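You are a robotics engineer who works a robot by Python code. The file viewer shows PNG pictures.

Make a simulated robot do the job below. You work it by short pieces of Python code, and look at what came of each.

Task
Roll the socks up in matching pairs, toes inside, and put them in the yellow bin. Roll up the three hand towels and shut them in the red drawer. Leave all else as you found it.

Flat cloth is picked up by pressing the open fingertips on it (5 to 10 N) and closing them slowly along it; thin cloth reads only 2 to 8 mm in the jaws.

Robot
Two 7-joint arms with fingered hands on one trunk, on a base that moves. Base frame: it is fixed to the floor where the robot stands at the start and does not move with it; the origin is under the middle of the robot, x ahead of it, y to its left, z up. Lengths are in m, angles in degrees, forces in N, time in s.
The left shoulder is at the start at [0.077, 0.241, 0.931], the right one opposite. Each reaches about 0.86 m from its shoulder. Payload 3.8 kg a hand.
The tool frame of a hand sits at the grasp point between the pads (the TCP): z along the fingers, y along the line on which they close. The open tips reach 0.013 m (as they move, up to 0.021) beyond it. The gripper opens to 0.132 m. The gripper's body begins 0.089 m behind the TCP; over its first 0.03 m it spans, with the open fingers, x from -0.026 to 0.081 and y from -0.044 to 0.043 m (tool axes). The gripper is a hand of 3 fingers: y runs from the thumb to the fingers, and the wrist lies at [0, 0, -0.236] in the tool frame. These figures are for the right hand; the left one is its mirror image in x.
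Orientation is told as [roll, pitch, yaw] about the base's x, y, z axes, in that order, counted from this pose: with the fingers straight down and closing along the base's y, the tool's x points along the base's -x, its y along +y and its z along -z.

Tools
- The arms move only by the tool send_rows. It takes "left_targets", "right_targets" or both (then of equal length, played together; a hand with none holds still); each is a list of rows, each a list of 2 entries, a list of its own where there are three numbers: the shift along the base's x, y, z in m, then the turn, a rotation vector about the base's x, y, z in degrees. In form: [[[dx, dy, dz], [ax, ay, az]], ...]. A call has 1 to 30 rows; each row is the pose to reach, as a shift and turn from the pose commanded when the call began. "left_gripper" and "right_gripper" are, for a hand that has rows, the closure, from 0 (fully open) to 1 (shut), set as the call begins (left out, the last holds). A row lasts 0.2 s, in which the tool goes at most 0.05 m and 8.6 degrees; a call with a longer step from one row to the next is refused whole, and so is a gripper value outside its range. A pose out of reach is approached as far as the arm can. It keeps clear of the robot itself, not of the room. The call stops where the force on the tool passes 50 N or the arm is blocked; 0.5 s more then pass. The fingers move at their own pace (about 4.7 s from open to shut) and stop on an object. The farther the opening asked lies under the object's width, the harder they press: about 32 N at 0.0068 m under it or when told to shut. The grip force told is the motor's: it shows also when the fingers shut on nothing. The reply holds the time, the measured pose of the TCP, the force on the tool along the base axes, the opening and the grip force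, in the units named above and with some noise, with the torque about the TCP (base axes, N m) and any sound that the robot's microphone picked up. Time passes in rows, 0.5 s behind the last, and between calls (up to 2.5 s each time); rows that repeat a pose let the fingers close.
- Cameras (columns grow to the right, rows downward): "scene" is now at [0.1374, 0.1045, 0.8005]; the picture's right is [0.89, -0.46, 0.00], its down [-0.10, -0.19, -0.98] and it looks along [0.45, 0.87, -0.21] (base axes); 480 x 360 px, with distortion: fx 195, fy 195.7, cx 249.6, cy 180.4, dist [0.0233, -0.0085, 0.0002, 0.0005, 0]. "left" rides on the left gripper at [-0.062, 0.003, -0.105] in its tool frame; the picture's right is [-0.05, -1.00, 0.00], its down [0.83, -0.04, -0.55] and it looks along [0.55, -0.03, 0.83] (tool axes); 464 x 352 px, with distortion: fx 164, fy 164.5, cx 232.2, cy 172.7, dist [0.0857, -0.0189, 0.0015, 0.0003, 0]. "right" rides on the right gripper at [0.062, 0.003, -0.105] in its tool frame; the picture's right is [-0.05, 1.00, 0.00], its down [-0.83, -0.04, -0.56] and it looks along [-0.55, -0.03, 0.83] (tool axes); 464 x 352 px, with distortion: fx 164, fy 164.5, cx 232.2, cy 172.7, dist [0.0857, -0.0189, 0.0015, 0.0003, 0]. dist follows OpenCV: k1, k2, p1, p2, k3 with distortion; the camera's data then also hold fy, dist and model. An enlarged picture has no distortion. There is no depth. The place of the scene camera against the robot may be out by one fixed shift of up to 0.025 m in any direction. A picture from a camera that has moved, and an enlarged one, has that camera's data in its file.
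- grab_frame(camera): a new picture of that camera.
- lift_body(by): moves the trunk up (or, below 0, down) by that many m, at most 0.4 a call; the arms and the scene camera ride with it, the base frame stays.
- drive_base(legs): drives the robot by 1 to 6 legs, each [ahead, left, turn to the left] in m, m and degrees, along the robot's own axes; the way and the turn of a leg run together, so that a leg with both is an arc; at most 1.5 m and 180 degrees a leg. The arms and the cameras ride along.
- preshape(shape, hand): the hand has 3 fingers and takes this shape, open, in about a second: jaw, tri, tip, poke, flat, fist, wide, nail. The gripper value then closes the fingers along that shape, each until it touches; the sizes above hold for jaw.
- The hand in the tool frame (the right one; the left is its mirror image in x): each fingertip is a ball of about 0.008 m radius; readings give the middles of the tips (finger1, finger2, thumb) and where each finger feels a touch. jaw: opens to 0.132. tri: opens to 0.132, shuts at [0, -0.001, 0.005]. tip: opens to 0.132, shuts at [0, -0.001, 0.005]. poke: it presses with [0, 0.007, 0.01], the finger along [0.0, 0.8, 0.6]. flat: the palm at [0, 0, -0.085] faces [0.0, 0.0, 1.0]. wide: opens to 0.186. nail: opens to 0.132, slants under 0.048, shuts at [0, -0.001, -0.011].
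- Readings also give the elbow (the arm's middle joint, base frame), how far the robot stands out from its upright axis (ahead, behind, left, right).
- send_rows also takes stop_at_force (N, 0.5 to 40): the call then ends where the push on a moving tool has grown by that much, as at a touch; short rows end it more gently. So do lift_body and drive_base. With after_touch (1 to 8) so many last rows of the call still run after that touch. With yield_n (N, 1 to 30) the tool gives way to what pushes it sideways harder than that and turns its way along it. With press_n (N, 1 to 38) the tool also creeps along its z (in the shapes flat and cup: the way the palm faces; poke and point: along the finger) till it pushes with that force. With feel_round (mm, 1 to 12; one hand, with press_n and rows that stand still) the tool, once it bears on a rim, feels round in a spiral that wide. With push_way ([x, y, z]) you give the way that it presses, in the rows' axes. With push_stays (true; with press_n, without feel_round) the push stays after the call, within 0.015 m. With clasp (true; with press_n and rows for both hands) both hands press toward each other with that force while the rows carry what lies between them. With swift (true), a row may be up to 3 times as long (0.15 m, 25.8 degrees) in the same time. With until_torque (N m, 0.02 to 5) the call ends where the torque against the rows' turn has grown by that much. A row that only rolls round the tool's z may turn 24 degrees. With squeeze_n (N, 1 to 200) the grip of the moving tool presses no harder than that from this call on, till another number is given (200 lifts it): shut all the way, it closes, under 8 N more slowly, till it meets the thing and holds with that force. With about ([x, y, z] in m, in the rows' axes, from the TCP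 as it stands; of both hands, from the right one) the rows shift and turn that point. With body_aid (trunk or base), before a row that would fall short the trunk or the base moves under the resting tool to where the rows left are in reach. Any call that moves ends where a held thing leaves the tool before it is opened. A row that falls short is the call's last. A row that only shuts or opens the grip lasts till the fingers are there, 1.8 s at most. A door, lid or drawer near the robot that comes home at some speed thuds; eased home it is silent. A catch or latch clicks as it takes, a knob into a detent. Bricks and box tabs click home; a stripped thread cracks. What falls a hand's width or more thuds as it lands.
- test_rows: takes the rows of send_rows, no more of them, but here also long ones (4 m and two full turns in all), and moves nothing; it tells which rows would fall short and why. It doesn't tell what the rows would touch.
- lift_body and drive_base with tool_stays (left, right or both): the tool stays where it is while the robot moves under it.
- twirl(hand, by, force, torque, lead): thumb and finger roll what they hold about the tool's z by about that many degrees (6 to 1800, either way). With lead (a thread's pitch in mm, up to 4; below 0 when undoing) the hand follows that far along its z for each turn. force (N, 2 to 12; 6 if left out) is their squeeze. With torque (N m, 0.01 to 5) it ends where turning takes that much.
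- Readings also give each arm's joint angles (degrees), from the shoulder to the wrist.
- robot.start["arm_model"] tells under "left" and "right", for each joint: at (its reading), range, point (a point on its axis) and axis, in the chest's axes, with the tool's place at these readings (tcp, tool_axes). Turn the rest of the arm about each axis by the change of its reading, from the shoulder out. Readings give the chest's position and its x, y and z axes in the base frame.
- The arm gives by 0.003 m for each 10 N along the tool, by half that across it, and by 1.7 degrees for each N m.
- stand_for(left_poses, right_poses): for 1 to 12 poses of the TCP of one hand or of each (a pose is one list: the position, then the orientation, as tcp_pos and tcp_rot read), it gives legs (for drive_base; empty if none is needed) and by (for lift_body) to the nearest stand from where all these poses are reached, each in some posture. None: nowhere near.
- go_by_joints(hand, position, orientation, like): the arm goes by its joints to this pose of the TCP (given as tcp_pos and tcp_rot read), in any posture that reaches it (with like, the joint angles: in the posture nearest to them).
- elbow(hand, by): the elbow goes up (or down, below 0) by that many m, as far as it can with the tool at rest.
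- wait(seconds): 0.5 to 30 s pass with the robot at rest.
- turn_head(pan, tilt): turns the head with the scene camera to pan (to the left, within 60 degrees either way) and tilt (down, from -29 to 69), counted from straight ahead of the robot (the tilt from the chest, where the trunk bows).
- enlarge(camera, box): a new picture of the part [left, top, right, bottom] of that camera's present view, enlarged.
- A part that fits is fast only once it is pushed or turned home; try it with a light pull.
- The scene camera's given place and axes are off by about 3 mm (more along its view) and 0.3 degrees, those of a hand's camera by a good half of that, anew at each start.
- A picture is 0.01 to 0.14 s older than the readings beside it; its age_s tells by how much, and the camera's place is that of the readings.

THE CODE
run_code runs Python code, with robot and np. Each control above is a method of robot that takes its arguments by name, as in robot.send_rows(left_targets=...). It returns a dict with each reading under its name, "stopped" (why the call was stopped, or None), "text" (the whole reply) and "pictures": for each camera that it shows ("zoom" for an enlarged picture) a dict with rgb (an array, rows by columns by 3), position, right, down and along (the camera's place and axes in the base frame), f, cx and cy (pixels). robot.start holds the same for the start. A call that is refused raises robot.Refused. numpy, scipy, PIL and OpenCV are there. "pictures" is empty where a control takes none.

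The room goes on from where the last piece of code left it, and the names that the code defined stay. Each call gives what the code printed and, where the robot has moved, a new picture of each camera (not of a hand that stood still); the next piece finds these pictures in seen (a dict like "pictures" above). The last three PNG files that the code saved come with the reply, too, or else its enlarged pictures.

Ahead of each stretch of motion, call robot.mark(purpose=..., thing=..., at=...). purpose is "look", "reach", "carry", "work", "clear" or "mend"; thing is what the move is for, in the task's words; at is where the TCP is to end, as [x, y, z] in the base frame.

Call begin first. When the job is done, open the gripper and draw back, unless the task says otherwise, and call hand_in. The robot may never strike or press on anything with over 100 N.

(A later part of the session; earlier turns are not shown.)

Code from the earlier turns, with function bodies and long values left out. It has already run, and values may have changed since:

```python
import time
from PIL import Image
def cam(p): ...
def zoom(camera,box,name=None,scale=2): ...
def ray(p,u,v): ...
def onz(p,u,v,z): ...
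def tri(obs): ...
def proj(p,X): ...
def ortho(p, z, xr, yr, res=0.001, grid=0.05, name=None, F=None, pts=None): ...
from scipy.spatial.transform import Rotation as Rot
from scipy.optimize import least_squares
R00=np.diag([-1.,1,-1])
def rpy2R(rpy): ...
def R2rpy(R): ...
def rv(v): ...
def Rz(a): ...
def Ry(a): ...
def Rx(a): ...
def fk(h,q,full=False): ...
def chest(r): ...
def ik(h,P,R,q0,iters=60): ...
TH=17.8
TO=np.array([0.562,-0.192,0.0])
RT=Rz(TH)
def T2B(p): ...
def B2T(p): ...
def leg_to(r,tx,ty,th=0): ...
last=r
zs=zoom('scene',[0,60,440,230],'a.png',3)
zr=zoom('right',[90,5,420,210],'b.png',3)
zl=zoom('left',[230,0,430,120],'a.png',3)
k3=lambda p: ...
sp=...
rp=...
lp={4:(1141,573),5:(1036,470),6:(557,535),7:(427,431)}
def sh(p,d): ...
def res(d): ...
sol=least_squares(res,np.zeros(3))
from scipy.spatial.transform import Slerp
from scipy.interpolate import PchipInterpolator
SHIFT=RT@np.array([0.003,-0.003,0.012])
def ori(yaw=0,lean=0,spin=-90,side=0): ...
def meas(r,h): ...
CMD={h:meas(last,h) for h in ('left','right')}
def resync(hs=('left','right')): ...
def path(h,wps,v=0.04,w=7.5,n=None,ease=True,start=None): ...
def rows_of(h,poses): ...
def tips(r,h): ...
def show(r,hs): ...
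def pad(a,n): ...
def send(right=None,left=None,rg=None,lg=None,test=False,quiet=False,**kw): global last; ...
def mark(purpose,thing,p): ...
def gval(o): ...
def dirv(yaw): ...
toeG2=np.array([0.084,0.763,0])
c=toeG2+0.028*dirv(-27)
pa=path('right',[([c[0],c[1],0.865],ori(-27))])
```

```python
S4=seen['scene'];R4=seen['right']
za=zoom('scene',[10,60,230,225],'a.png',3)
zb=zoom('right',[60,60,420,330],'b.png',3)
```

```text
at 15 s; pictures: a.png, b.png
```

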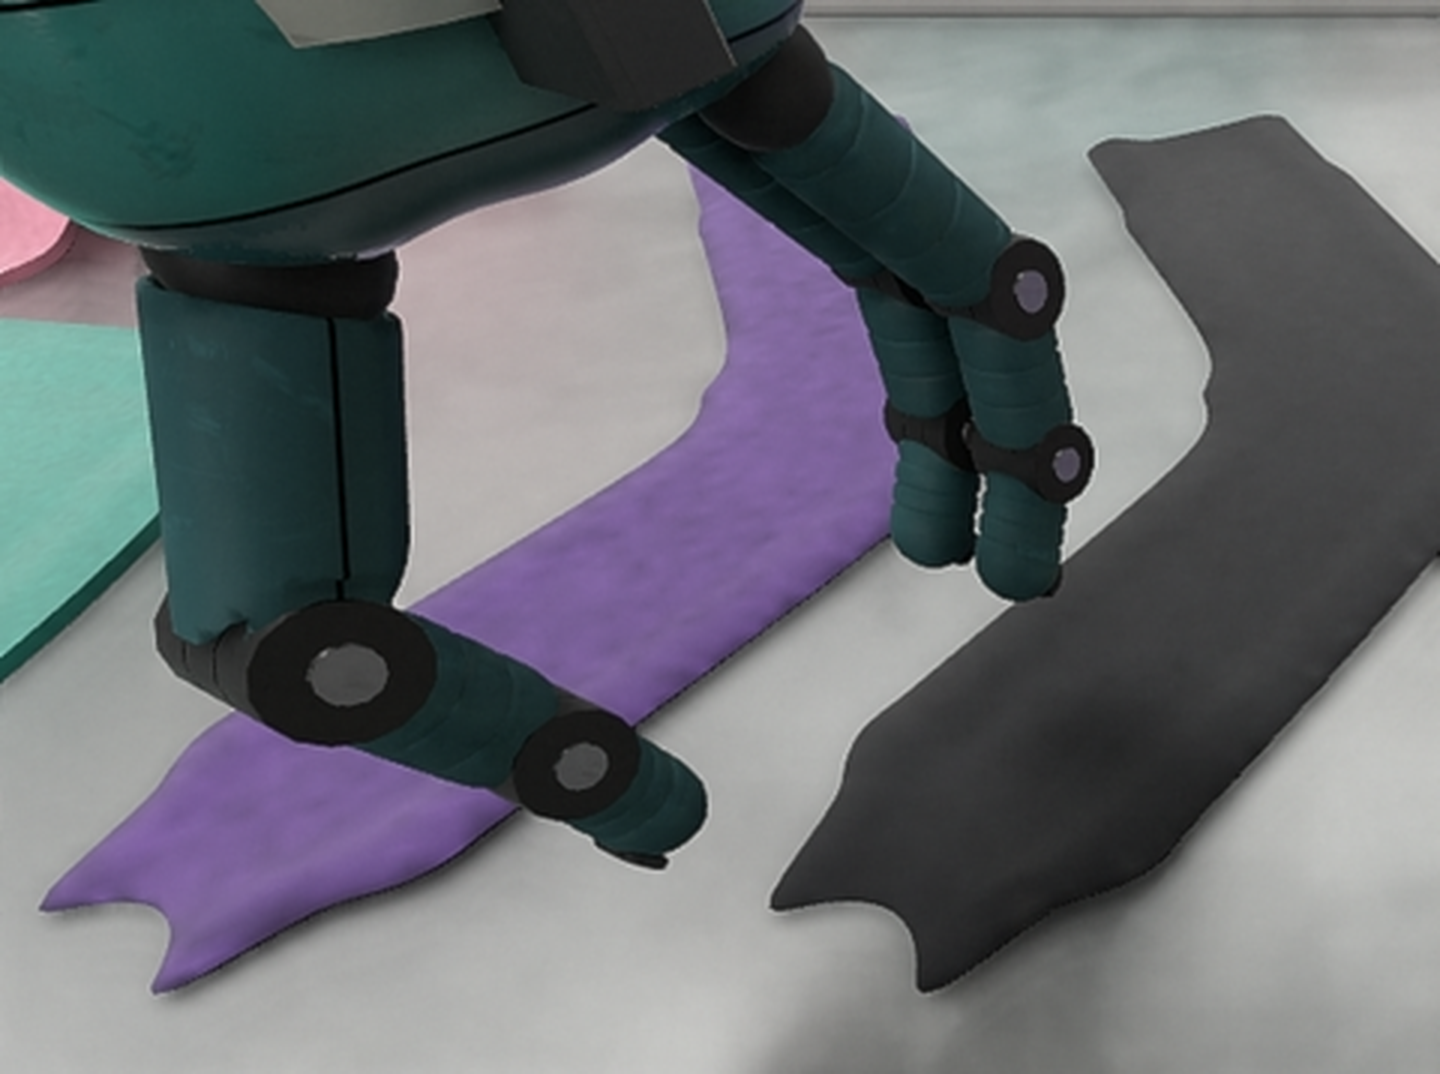

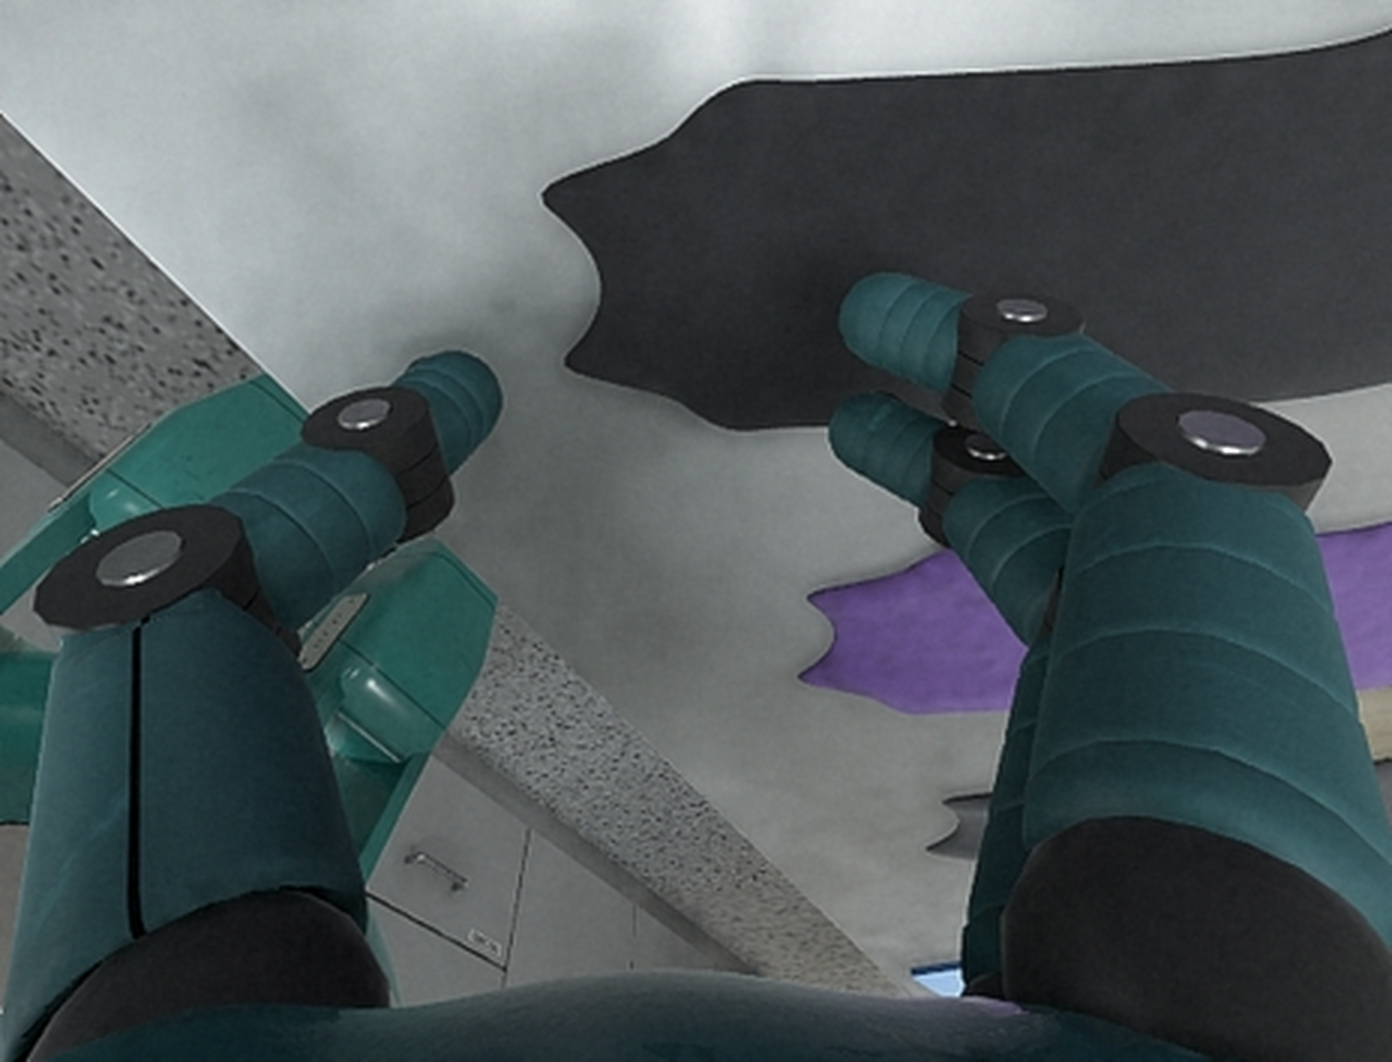

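```python
def toolplane(p,uv,h,x,r=None):
    r=r or last;P=np.array(r[h+'_tcp_pos']);R=rpy2R(r[h+'_tcp_rot']);o,d=ray(p,*uv);o=R.T@(o-P);d=R.T@d
    return (o+d*(x-o[0])/d[0]).round(4)
for nm,uv,x in (('th PIP',(140,560),0.012),('th DIP',(365,412),0.011),('th tip',(457,396),0.0),('f PIP',(1221,433),0.024),('f DIP',(1022,310),0.023),('f tip',(888,320),0.012),('f2 tip',(873,435),-0.012)):
    print(nm,toolplane(zb,k3(uv),'right',x))
zas=sh(za,SHIFT)
for nm,uv,x in (('th PIP',(347,673),-0.012),('th DIP',(581,765),-0.011),('th tip',(655,805),0.0),('f PIP',(1029,291),-0.024),('f DIP',(1066,465),-0.023),('f2 tip',(1018,560),-0.012),('f1 tip',(932,528),0.012)):
    print(nm,toolplane(zas,k3(uv),'right',x))
tp=[T2B(t) for t in tips(last,'right')]
for t,uv in zip(tp,((932,528),(1018,560),(655,805))):
    o,d=ray(za,*k3(uv));print('shift needed (perp part, T):',(RT.T@((np.eye(3)-np.outer(d,d))@(t-o))).round(4),'dir',(RT.T@d).round(2))
print(B2T(tri([(zb,*k3((543,194))),(zr,*k3((969,180)))])[0]),B2T(tri([(zb,*k3((566,362))),(zr,*k3((887,124)))])[0]))
print(B2T(tri([(zb,*k3((543,194))),(zas,*k3((772,907)))])[0]),B2T(tri([(zb,*k3((566,362))),(zas,*k3((924,992)))])[0]))
```

```text
th PIP [ 0.012  -0.0588 -0.0473]
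th DIP [ 0.011  -0.0459 -0.0136]
th tip [ 0.     -0.0404  0.0108]
f PIP [ 0.024   0.0556 -0.0488]
f DIP [ 0.023   0.0514 -0.0144]
f tip [0.012  0.0406 0.0096]
f2 tip [-0.012   0.0405  0.009 ]
th PIP [-0.012  -0.0562 -0.0498]
th DIP [-0.011  -0.0436 -0.019 ]
th tip [ 0.     -0.0368  0.004 ]
f PIP [-0.024   0.0516 -0.0495]
f DIP [-0.023   0.0474 -0.0167]
f2 tip [-0.012   0.0374  0.0028]
f1 tip [0.012  0.0382 0.0041]
shift needed (perp part, T): [ 0.0066 -0.0001  0.0082] dir [ 0.7   0.44 -0.56]
shift needed (perp part, T): [ 0.0064 -0.0011  0.0069] dir [ 0.71  0.39 -0.59]
shift needed (perp part, T): [0.0056 0.0026 0.0069] dir [ 0.51  0.58 -0.63]
[0.09335281 0.78504297 0.7987    ] [0.07291759 0.74560185 0.7996    ]
[0.0957637  0.78437394 0.8017    ] [0.07516513 0.74540538 0.8015    ]
at 15 s; pictures: none, as the robot has not moved
```

```python
toeG2=np.array([0.084,0.765,0]);c=toeG2+0.028*dirv(-27)
mark('reach','grey sock',[c[0],c[1],0.81])
r=send(right=path('right',[([c[0],c[1],0.828],None)],v=0.02),quiet=True)
r=send(right=path('right',[([c[0],c[1],0.795],None)],v=0.004,ease=False),stop_at_force=4)
print(r['text'])
```

```text
right T [0.1091 0.7528 0.8169] z-axis [ 0. -0. -1.] F [ 0.1 -0.3  3. ] open 0.06 grip 0.1 q [88.2, 6.5, -83.7, 76.0, 79.3, -78.6, 114.8] tipz [0.8125 0.8118 0.8132]
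    time: 17.6 | right joints allow a turn about the tool's z of: [60.0, -280.0] | stopped in row 5 (right hand): the force on the tool changed by as much as was asked; the commanded pose now lies on the row's line, as far along as the tool got
time: 17.6
left_tcp_pos: [0.2747, 0.8019, 1.0662]
left_tcp_rot: [0.1, -0.1, 18.2]
left_ft_force: [-0.4, 0.0, 0.0]
left_torque: [-0.01, -0.05, 0.0]
left_opening: 0.1318
left_grip_force: 0.1
left_shape: jaw
left_fingertips: [[-0.0129, 0.0735, 0.0048], [0.0116, 0.0739, 0.0057], [-0.0002, -0.0754, 0.0042]]
left_joint angles: [-12.1, 102.4, 35.9, 120.1, -71.3, 97.0, -55.9]
left_elbow: [-0.016, 0.8549, 1.257]
right_tcp_pos: [0.4358, 0.5581, 0.8169]
right_tcp_rot: [0.3, 0.0, -99.0]
right_ft_force: [0.2, -0.2, 3.0]
right_torque: [0.0, -0.05, -0.01]
right_opening: 0.06
right_grip_force: 0.1
right_shape: jaw
right_fingertips: [[0.0121, 0.0376, 0.0046], [-0.0117, 0.0376, 0.0053], [-0.0005, -0.0388, 0.0035]]
right_joint angles: [88.2, 6.5, -83.7, 76.0, 79.3, -78.6, 114.8]
right_elbow: [0.4859, 0.271, 1.1179]
right joints allow a turn about the tool's z of: [60.0, -280.0]
trunk travel left (down, up): [-0.478, 0.004]
robot x, y, heading: [0.1233, 0.3158, 17.8]
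stands out: [0.44, 0.28, 0.63, 0.31]
chest position: [0.1086, 0.3116, 1.1806]
chest axes: [[0.9425, 0.3035, -0.1398], [-0.3065, 0.9519, 0.0001], [0.1331, 0.0427, 0.9902]]
head pan, tilt: [0.0, 49.9]
stopped in row 5 (right hand): the force on the tool changed by as much as was asked; the commanded pose now lies on the row's line, as far along as the tool got
at 18 s; pictures: scene, right
```

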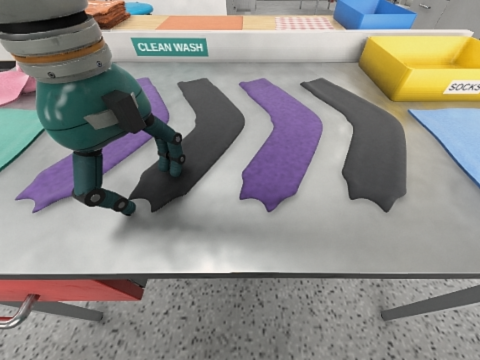

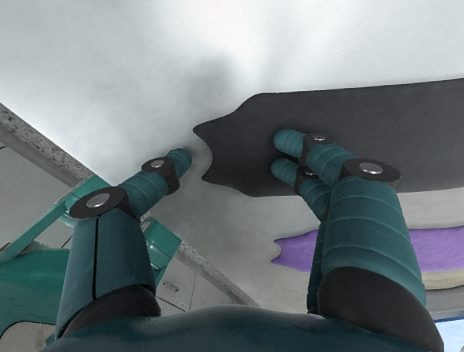

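```python
mark('reach','grey sock',CMD['right'][0])
r=send(right=[CMD['right']]*4,rg=1.0,press_n=5,squeeze_n=15)
print({k:v for k,v in r.items() if k.startswith('right')})
za=zoom('scene',[70,120,230,240],'a.png',2)
zb=zoom('right',[140,80,340,230],'b.png',2)
```

```text
right T [0.1092 0.7532 0.817 ] z-axis [ 0. -0. -1.] F [ 0.1 -0.3  4.6] open 0.0 grip 14.9 q [88.1, 6.5, -83.5, 75.8, 79.4, -78.6, 114.6] tipz [0.8114 0.8113 0.8118]
    time: 21.5 | right joints allow a turn about the tool's z of: [60.0, -280.0]
{'right_tcp_pos': [0.4357, 0.5585, 0.817], 'right_tcp_rot': [0.1, 0.0, -99.0], 'right_ft_force': [0.2, -0.2, 4.6], 'right_mean force': [-0.13, -0.02, 3.48], 'right_torque': [0.0, 0.03, 0.01], 'right_opening': 0.0, 'right_grip_force': 14.9, 'right_shape': 'jaw', 'right_fingertips': [[0.0117, 0.0061, 0.0056], [-0.0117, 0.0053, 0.0057], [-0.0004, -0.0073, 0.0052]], 'right_joint angles': [88.1, 6.5, -83.5, 75.8, 79.4, -78.6, 114.6], 'right_elbow': [0.4859, 0.271, 1.1179], "right joints allow a turn about the tool's z of": [60.0, -280.0]}
at 22 s; pictures: scene, right, a.png, b.png
```

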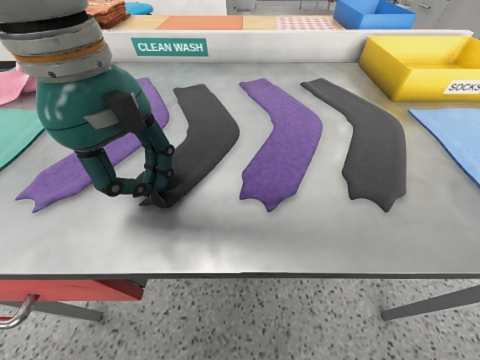

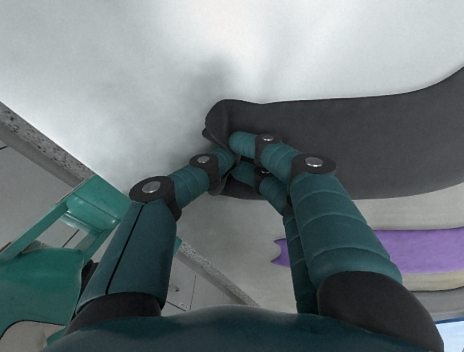

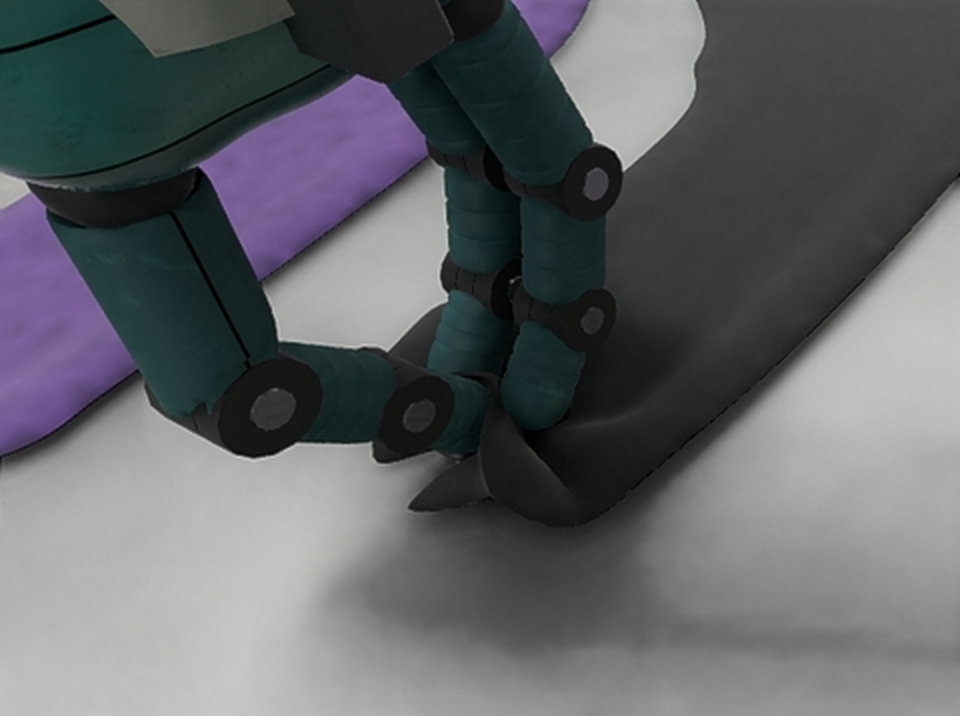

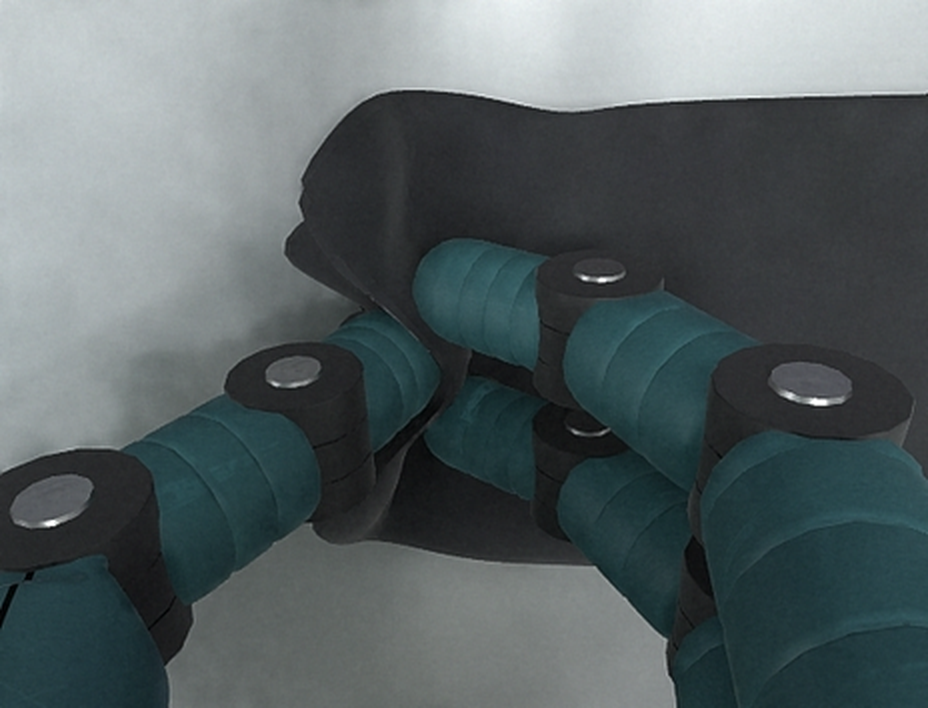

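```python
pa=path('right',[([0.14,0.745,0.90],ori(-27,-10)),([0.25,0.715,1.11],ori(-20,-35)),([0.34,0.66,1.26],ori(-14,-55)),([0.41,0.52,1.275],ori(-14,-60)),([0.43,0.41,1.26],ori(-14,-60))],v=0.035)
print(len(pa))
if send(right=pa,test=True):
    mark('carry','grey sock',[0.109,0.448,0.825])
    t0=time.time();r=send(right=pa);print(time.time()-t0)
```

```text
24
every row is in reach
right T [0.4297 0.4099 1.258 ] z-axis [ 0.84 -0.2  -0.5 ] F [ 0.3 -0.5  0. ] open 0.0 grip 15.1 q [116.0, 56.6, -85.1, 83.0, 58.3, -71.1, 72.3] tipz [1.2607 1.2597 1.2504]
    time: 26.8 | right joints allow a turn about the tool's z of: [180.0, -250.0]
14.283782482147217
at 27 s; pictures: scene, right
```

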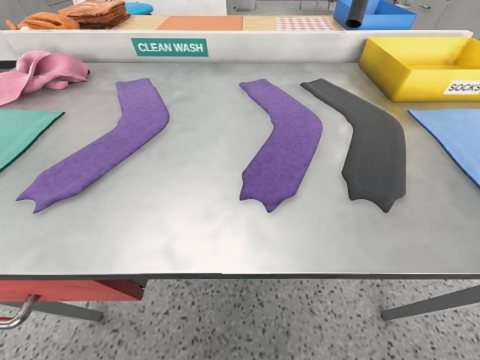

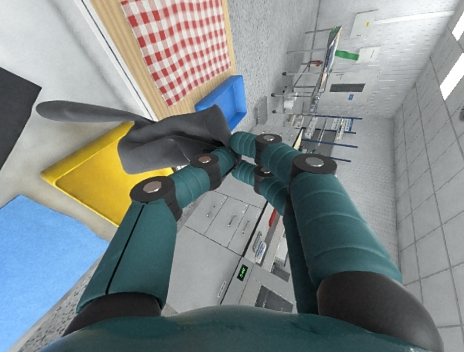

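```python
za=zoom('scene',[310,0,410,75],'a.png',2)
zb=zoom('right',[20,50,260,230],'b.png',3)
```

```text
at 30 s; pictures: a.png, b.png
```

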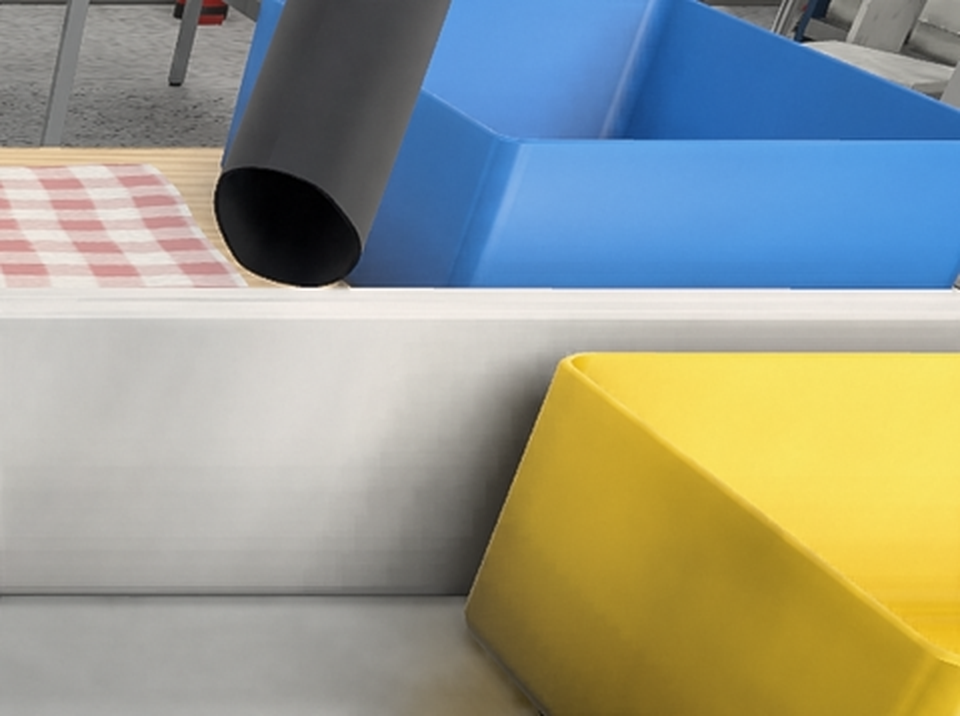

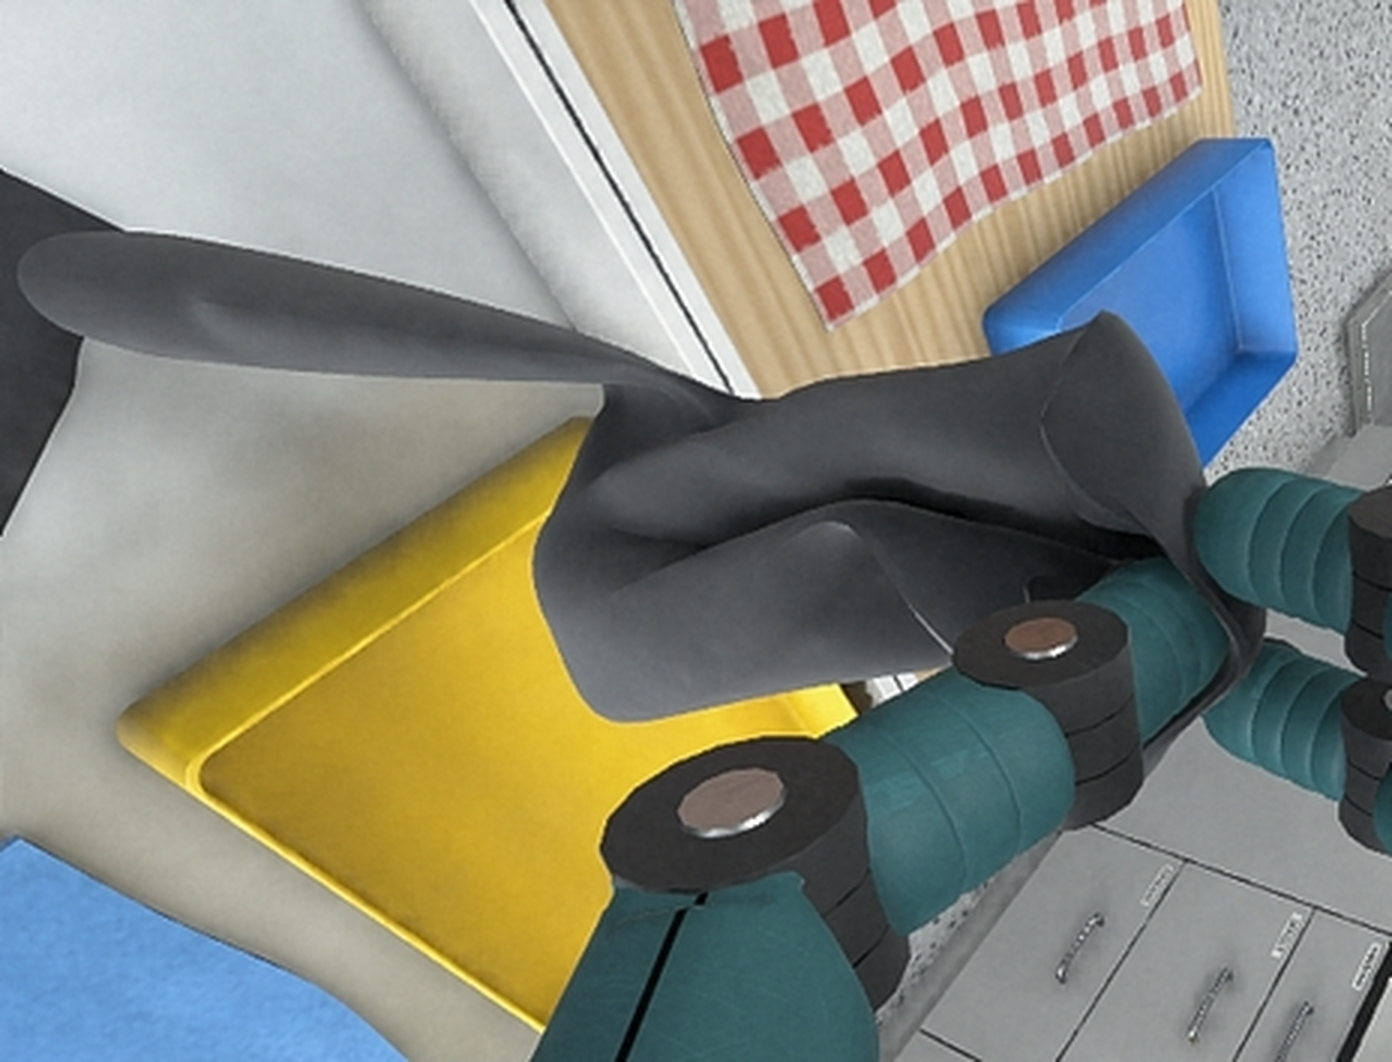

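```python
k2=lambda p:((p[0]+0.5)/2-0.5,(p[1]+0.5)/2-0.5)
SHIFT=RT@np.array([0.005,-0.001,0.009])
def S(p): return sh(p,SHIFT)
X,e=tri([(S(za),*k2((288,226))),(zb,*k3((45,282)))]);print(B2T(X),e)
for uv in ((620,720),(540,560),(610,385)):
    o,d=ray(zb,*k3(uv));print([B2T(o+d*(z-o[2])/d[2]).round(3) for z in (1.15,1.1,1.05)])
r2=robot.grab_frame(camera='left')['pictures']['left'];Image.fromarray(r2['rgb']).save('a.png')
zb2=zoom('right',[20,50,260,230],'b.png',2)
```

```text
[0.43392586 0.43917445 0.924     ] [0.0005, 0.0005]
[array([0.405, 0.387, 1.15 ]), array([0.419, 0.355, 1.1  ]), array([0.434, 0.324, 1.05 ])]
[array([0.411, 0.417, 1.15 ]), array([0.428, 0.394, 1.1  ]), array([0.444, 0.371, 1.05 ])]
[array([0.436, 0.432, 1.15 ]), array([0.46 , 0.414, 1.1  ]), array([0.484, 0.396, 1.05 ])]
at 32 s; pictures: a.png, b.png
```

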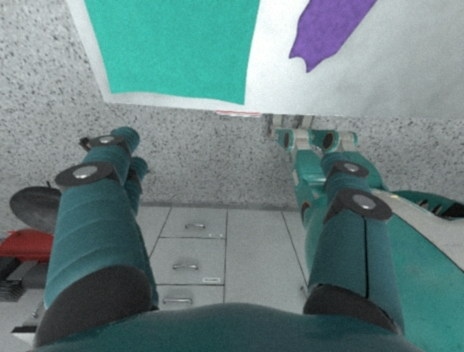

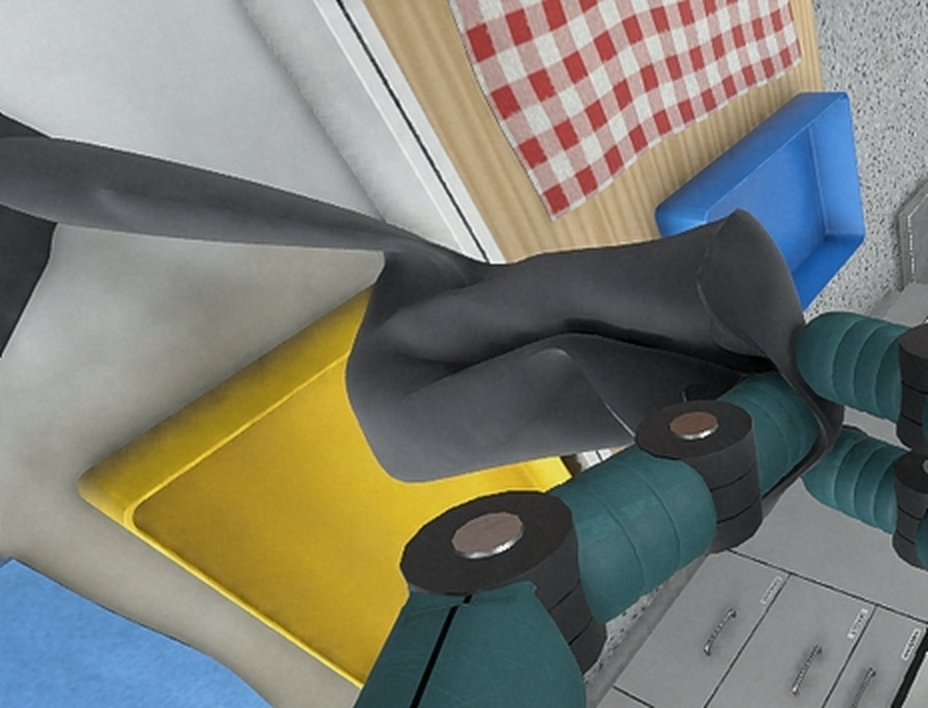

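```python
mark('look','grey sock',CMD['right'][0])
r=robot.turn_head(pan=-12,tilt=25);last=r
za=zoom('scene',[170,0,410,200],'a.png',2)
zb=zoom('right',[0,50,260,230],'b.png',2)
```

```text
at 34 s; pictures: scene, a.png, b.png
```

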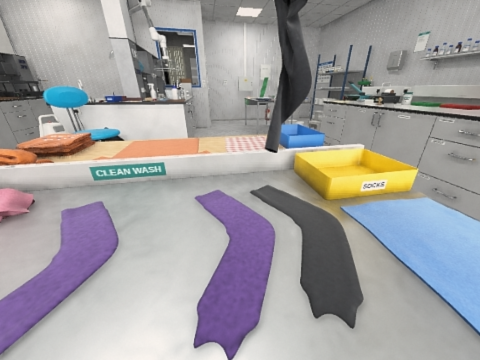

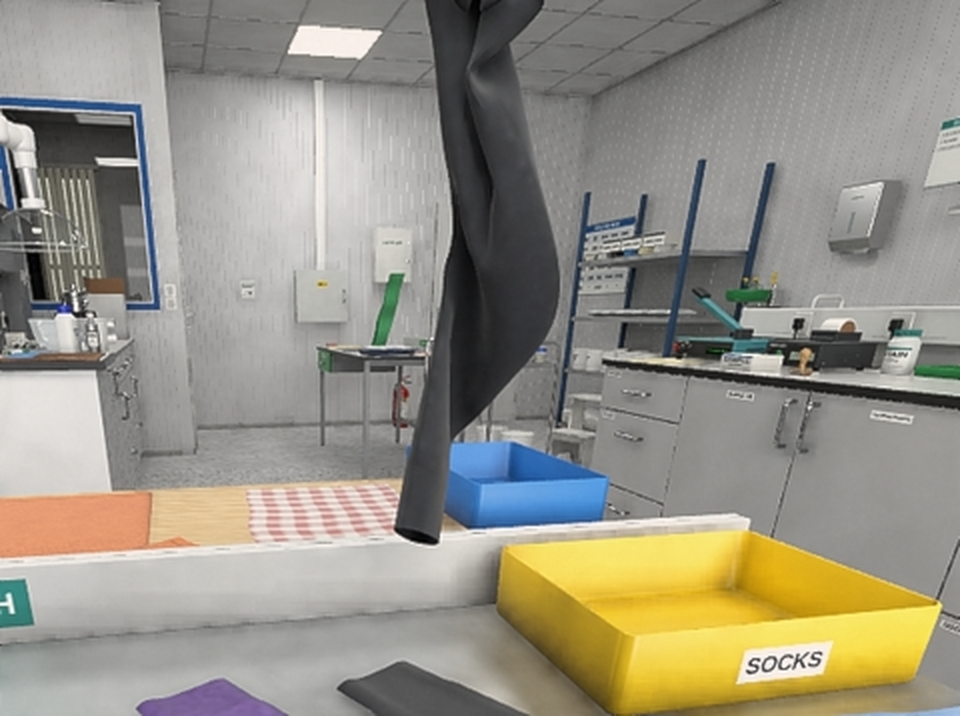

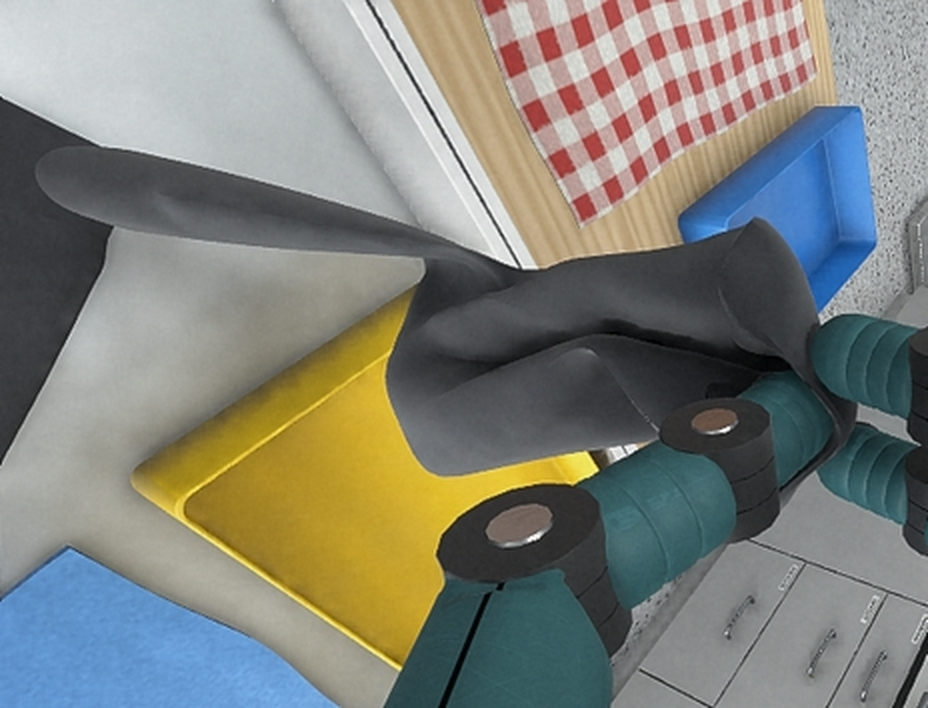

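```python
pa=path('right',[([0.455,0.415,1.17],ori(-45,-55)),([0.41,0.385,1.11],ori(-45,-48)),([0.29,0.375,0.995],ori(-36,-30)),([0.18,0.412,0.895],ori(-29,-14)),([0.115,0.445,0.845],ori(-27,-5))],v=0.022,w=6)
print(len(pa))
if send(right=pa,test=True):
    mark('carry','grey sock',[0.115,0.445,0.845])
    r=send(right=pa)
    r=robot.turn_head(pan=-15,tilt=50);last=r
```

```text
29
every row is in reach
right T [0.1151 0.4449 0.8433] z-axis [ 0.08 -0.04 -1.  ] F [0.2 0.  0.3] open 0.0 grip 14.5 q [81.7, 59.9, -88.0, 120.9, 73.3, -73.0, 108.7] tipz [0.8376 0.838  0.838 ]
    time: 42.1 | right joints allow a turn about the tool's z of: [70.0, -280.0]
at 43 s; pictures: scene, right
```

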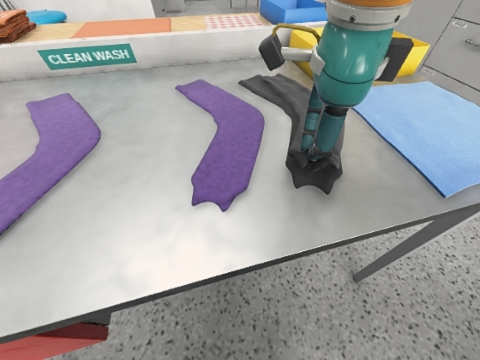

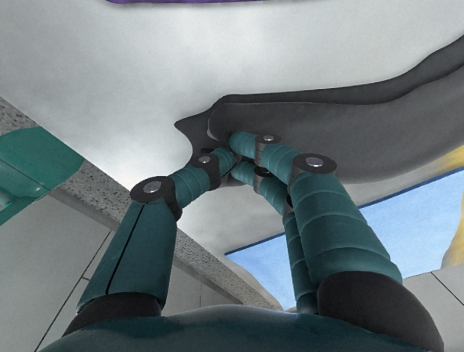

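```python
za=zoom('scene',[225,55,385,200],'a.png',2.5)
zb=zoom('right',[150,20,464,230],'b.png',2.5)
```

```text
at 43 s; pictures: a.png, b.png
```

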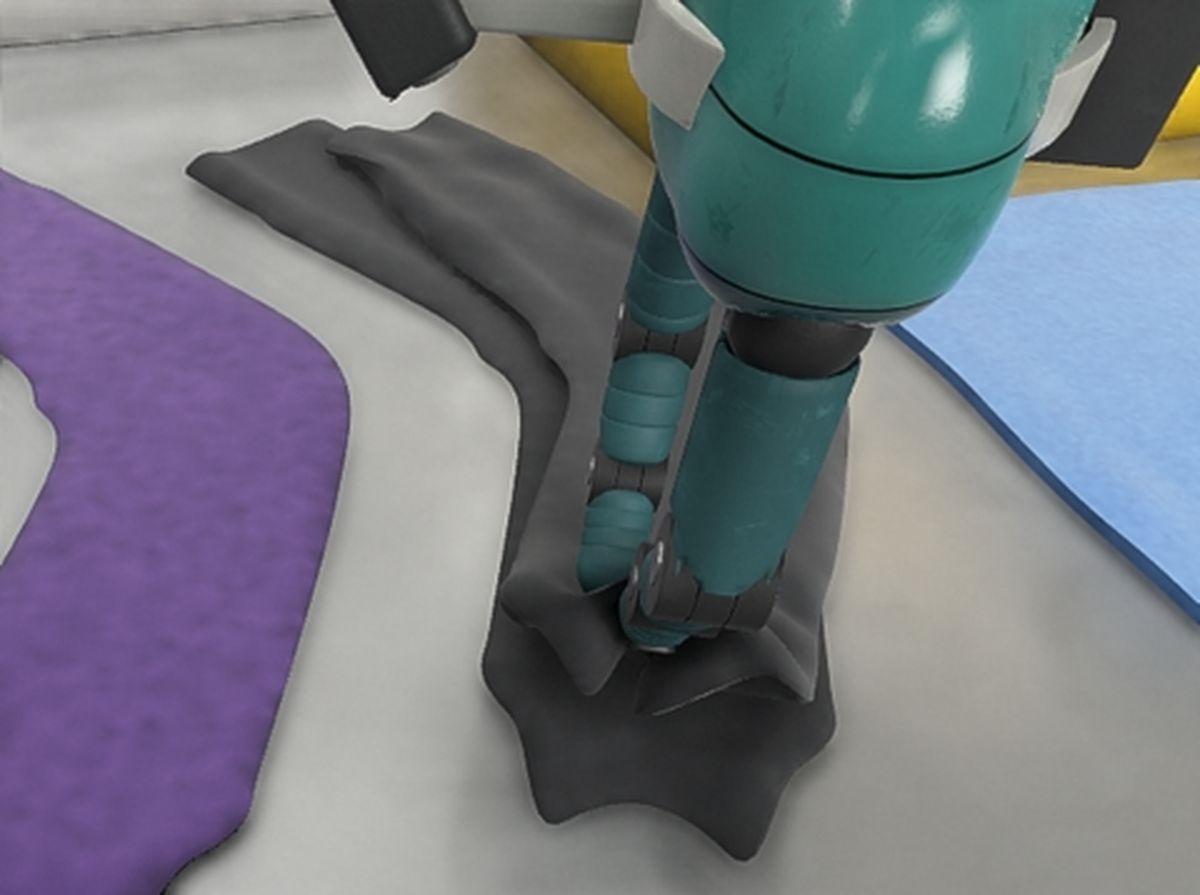

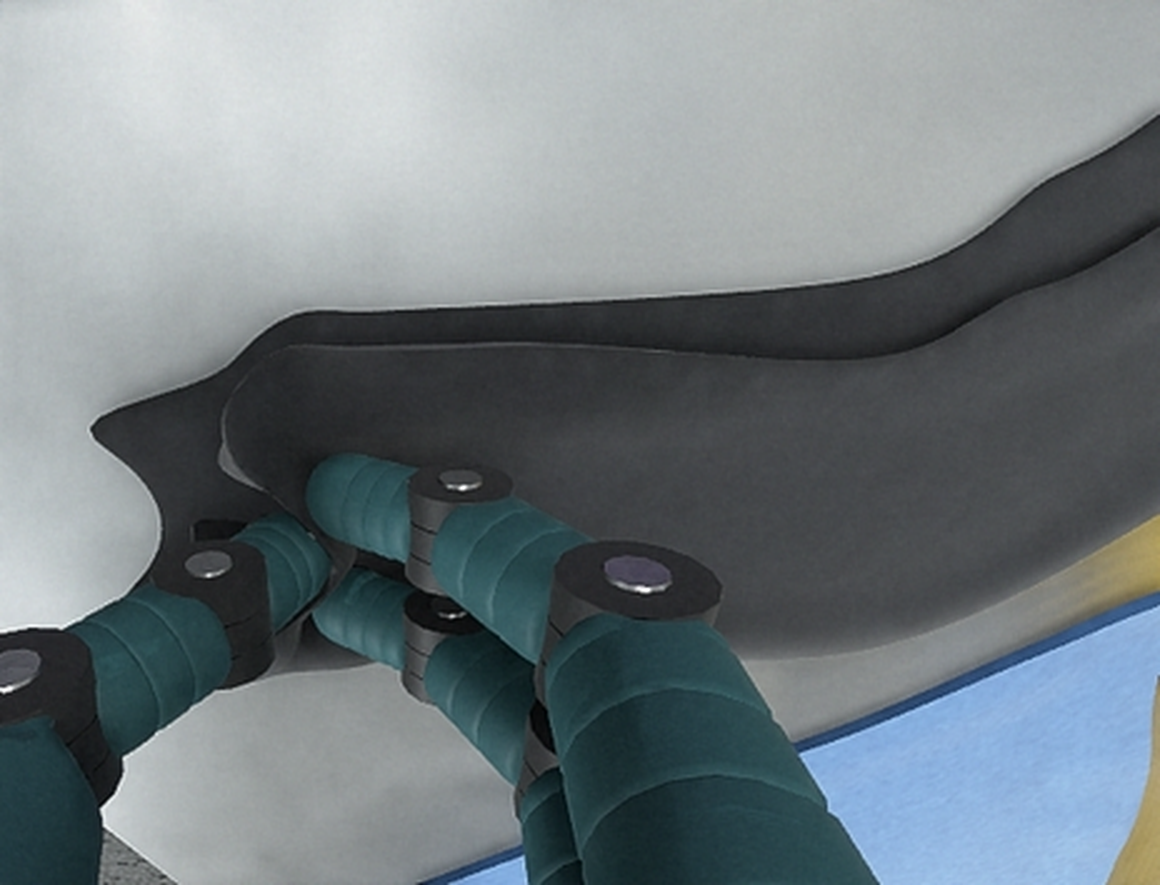

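```python
TF=(TO[0],TO[1],TH)
_=ortho(S(za),0.812,(0.0,0.55),(0.25,0.7),res=0.0006,grid=0.05,name='a.png',F=TF)
for uv in ((188,170),(325,120),(328,150),(437,112),(520,395),(567,378)):
    print(B2T(onz(S(za),(uv[0]+.5)/2.5-.5,(uv[1]+.5)/2.5-.5,0.812)).round(3))
```

```text
[0.414 0.496 0.812]
[0.445 0.431 0.812]
[0.417 0.438 0.812]
[0.44  0.384 0.812]
[0.238 0.432 0.812]
[0.242 0.414 0.812]
at 43 s; pictures: a.png
```

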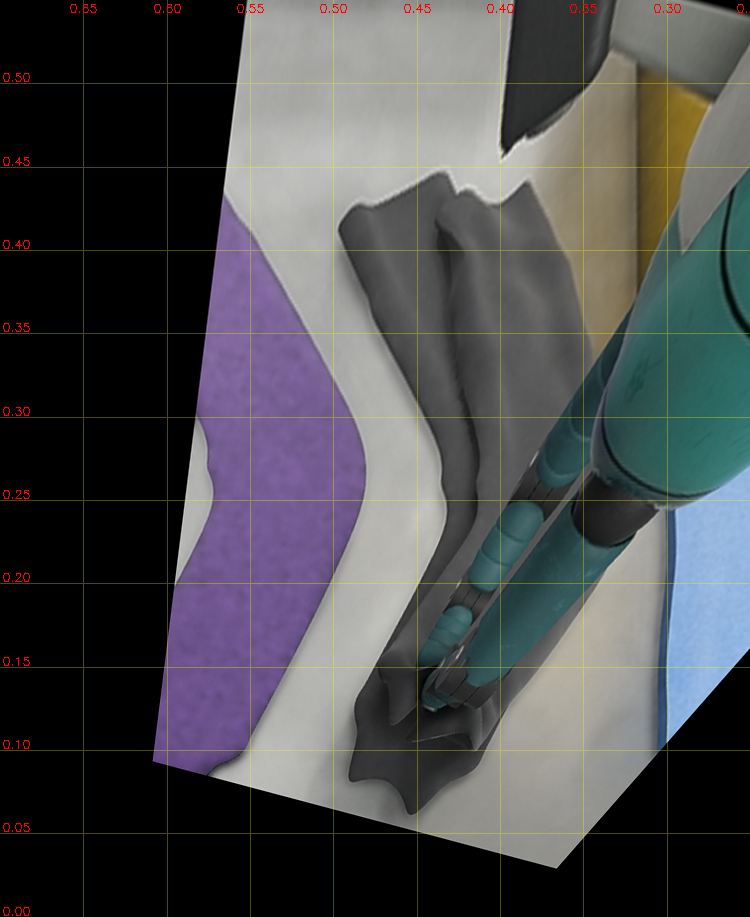

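```python
pa=path('right',[([0.18,0.42,0.91],ori(-29,-14)),([0.29,0.40,1.03],ori(-36,-30)),([0.40,0.425,1.17],ori(-45,-50)),([0.425,0.462,1.18],ori(-45,-55))],v=0.035,w=7)
pb=path('right',[([0.425,0.465,1.155],ori(-45,-55)),([0.385,0.435,1.10],ori(-45,-48)),([0.27,0.405,0.982],ori(-36,-30)),([0.165,0.43,0.885],ori(-29,-14)),([0.10,0.458,0.835],ori(-27,-5))],v=0.022,w=6,start=pa[-1])
print(len(pa),len(pb))
if send(right=pa+pb,test=True):
    mark('mend','grey sock',[0.10,0.458,0.835])
    r=send(right=pa,quiet=True);r=send(right=pb)
    za=zoom('scene',[225,55,385,200],'a.png',2.5)
    _=ortho(S(za),0.812,(0.0,0.55),(0.25,0.7),res=0.0006,grid=0.05,name='b.png',F=TF)
```

```text
15 24
every row is in reach
right T [0.0991 0.4573 0.8336] z-axis [ 0.07 -0.04 -1.  ] F [ 0.2 -0.1  0.2] open 0.0 grip 15.7 q [80.7, 57.4, -88.9, 122.3, 71.0, -73.6, 112.7] tipz [0.8278 0.8284 0.8283]
    time: 52.0 | right joints allow a turn about the tool's z of: [60.0, -290.0]
at 52 s; pictures: scene, right, a.png, b.png
```

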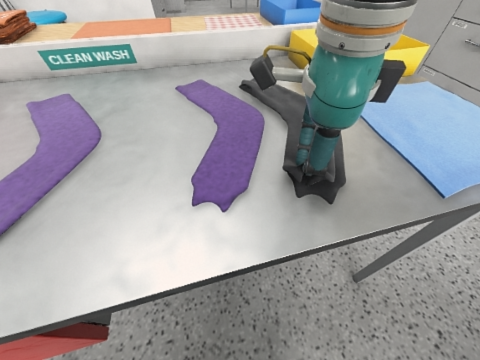

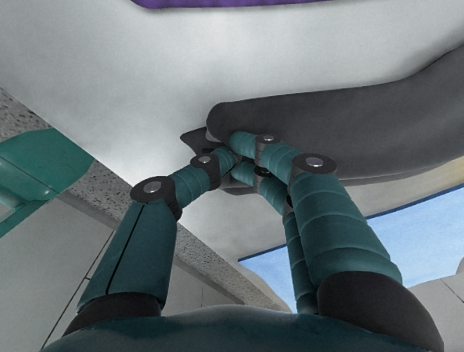

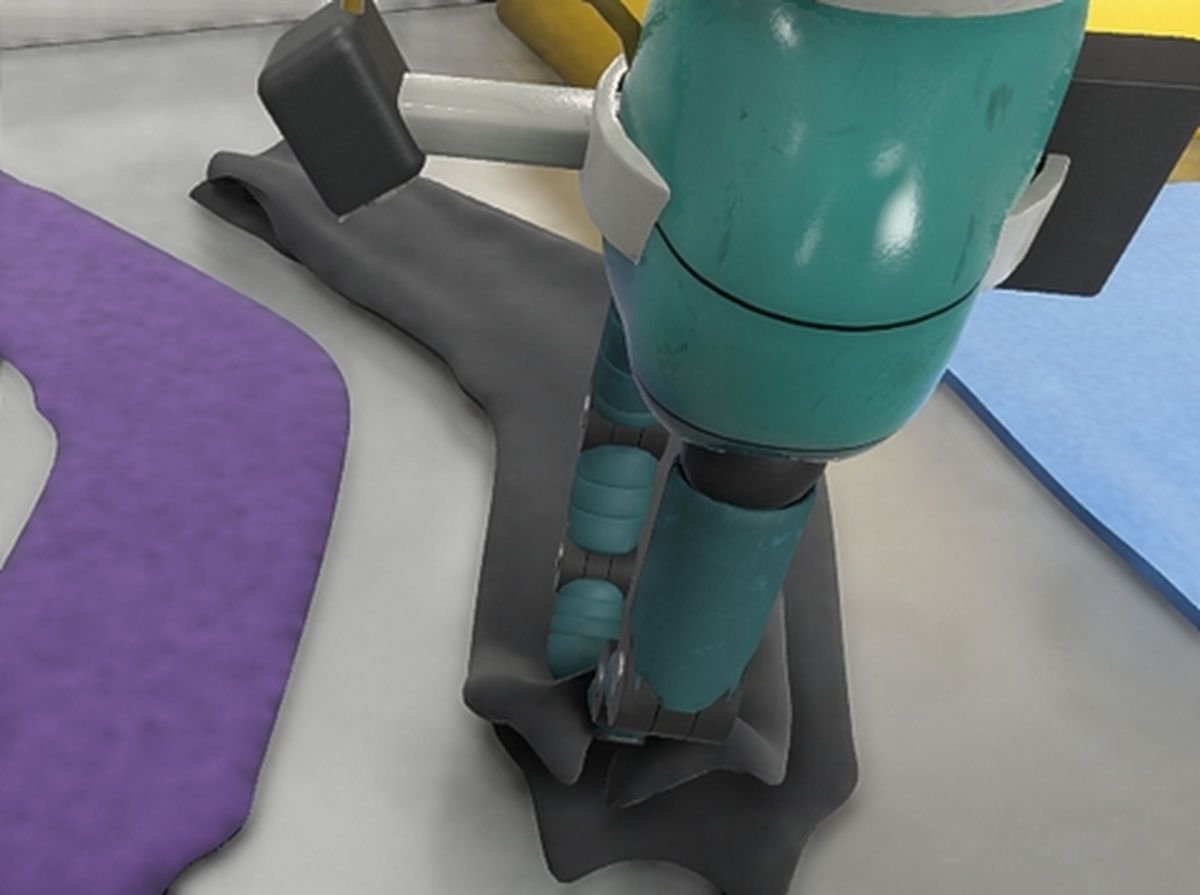

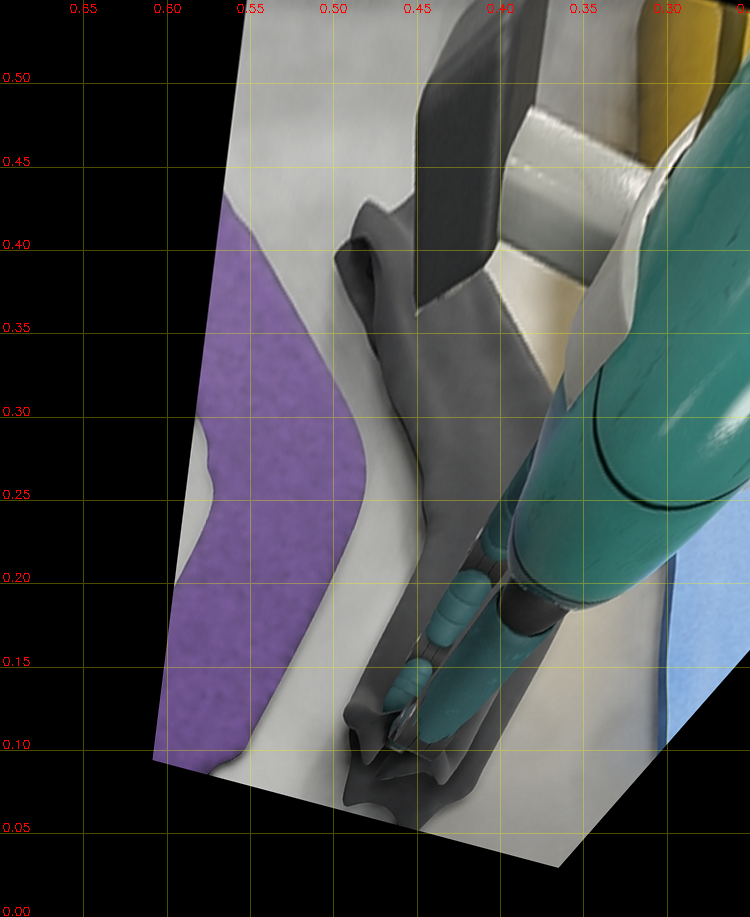

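```python
toe=np.array([0.059,0.473,0]);c=toe+0.030*dirv(-27)
pr=path('right',[([c[0],c[1],0.829],ori(-27,-5))],n=3)
pl=path('left',[([0.10,0.86,0.90],ori(0,0,90,-35))],v=0.04)
print(len(pl),ori(0,0,90,-35)[:,2])
if send(right=pr,left=pl,test=True):
    mark('carry','grey sock',[c[0],c[1],0.829])
    r=send(right=pr,left=pl[:3],quiet=True)
    r=send(right=[pr[-1]],left=pl[3:],rg=gval(0.066))
    za=zoom('scene',[260,120,380,220],'a.png',2)
```

```text
14 [ 0.         -0.57357644 -0.81915204]
every row is in reach
right T [0.0859 0.4592 0.8267] z-axis [ 0.07 -0.04 -1.  ] F [0.2 0.  0.1] open 0.0658 grip 0.1 q [79.6, 57.1, -89.4, 124.3, 69.0, -73.8, 115.2] tipz [0.8249 0.8249 0.8201]
left T [0.1004 0.8606 0.8999] z-axis [ 0.   -0.58 -0.82] F [0.  0.1 0.3] open 0.1318 grip 0.0 q [-59.9, 139.7, 34.4, 108.4, -12.5, 33.6, -13.9] tipz [0.8885 0.9018 0.8965]
    time: 58.8 | left joints allow a turn about the tool's z of: [160.0, -200.0] | right joints allow a turn about the tool's z of: [60.0, -310.0]
at 59 s; pictures: scene, right, left, a.png
```

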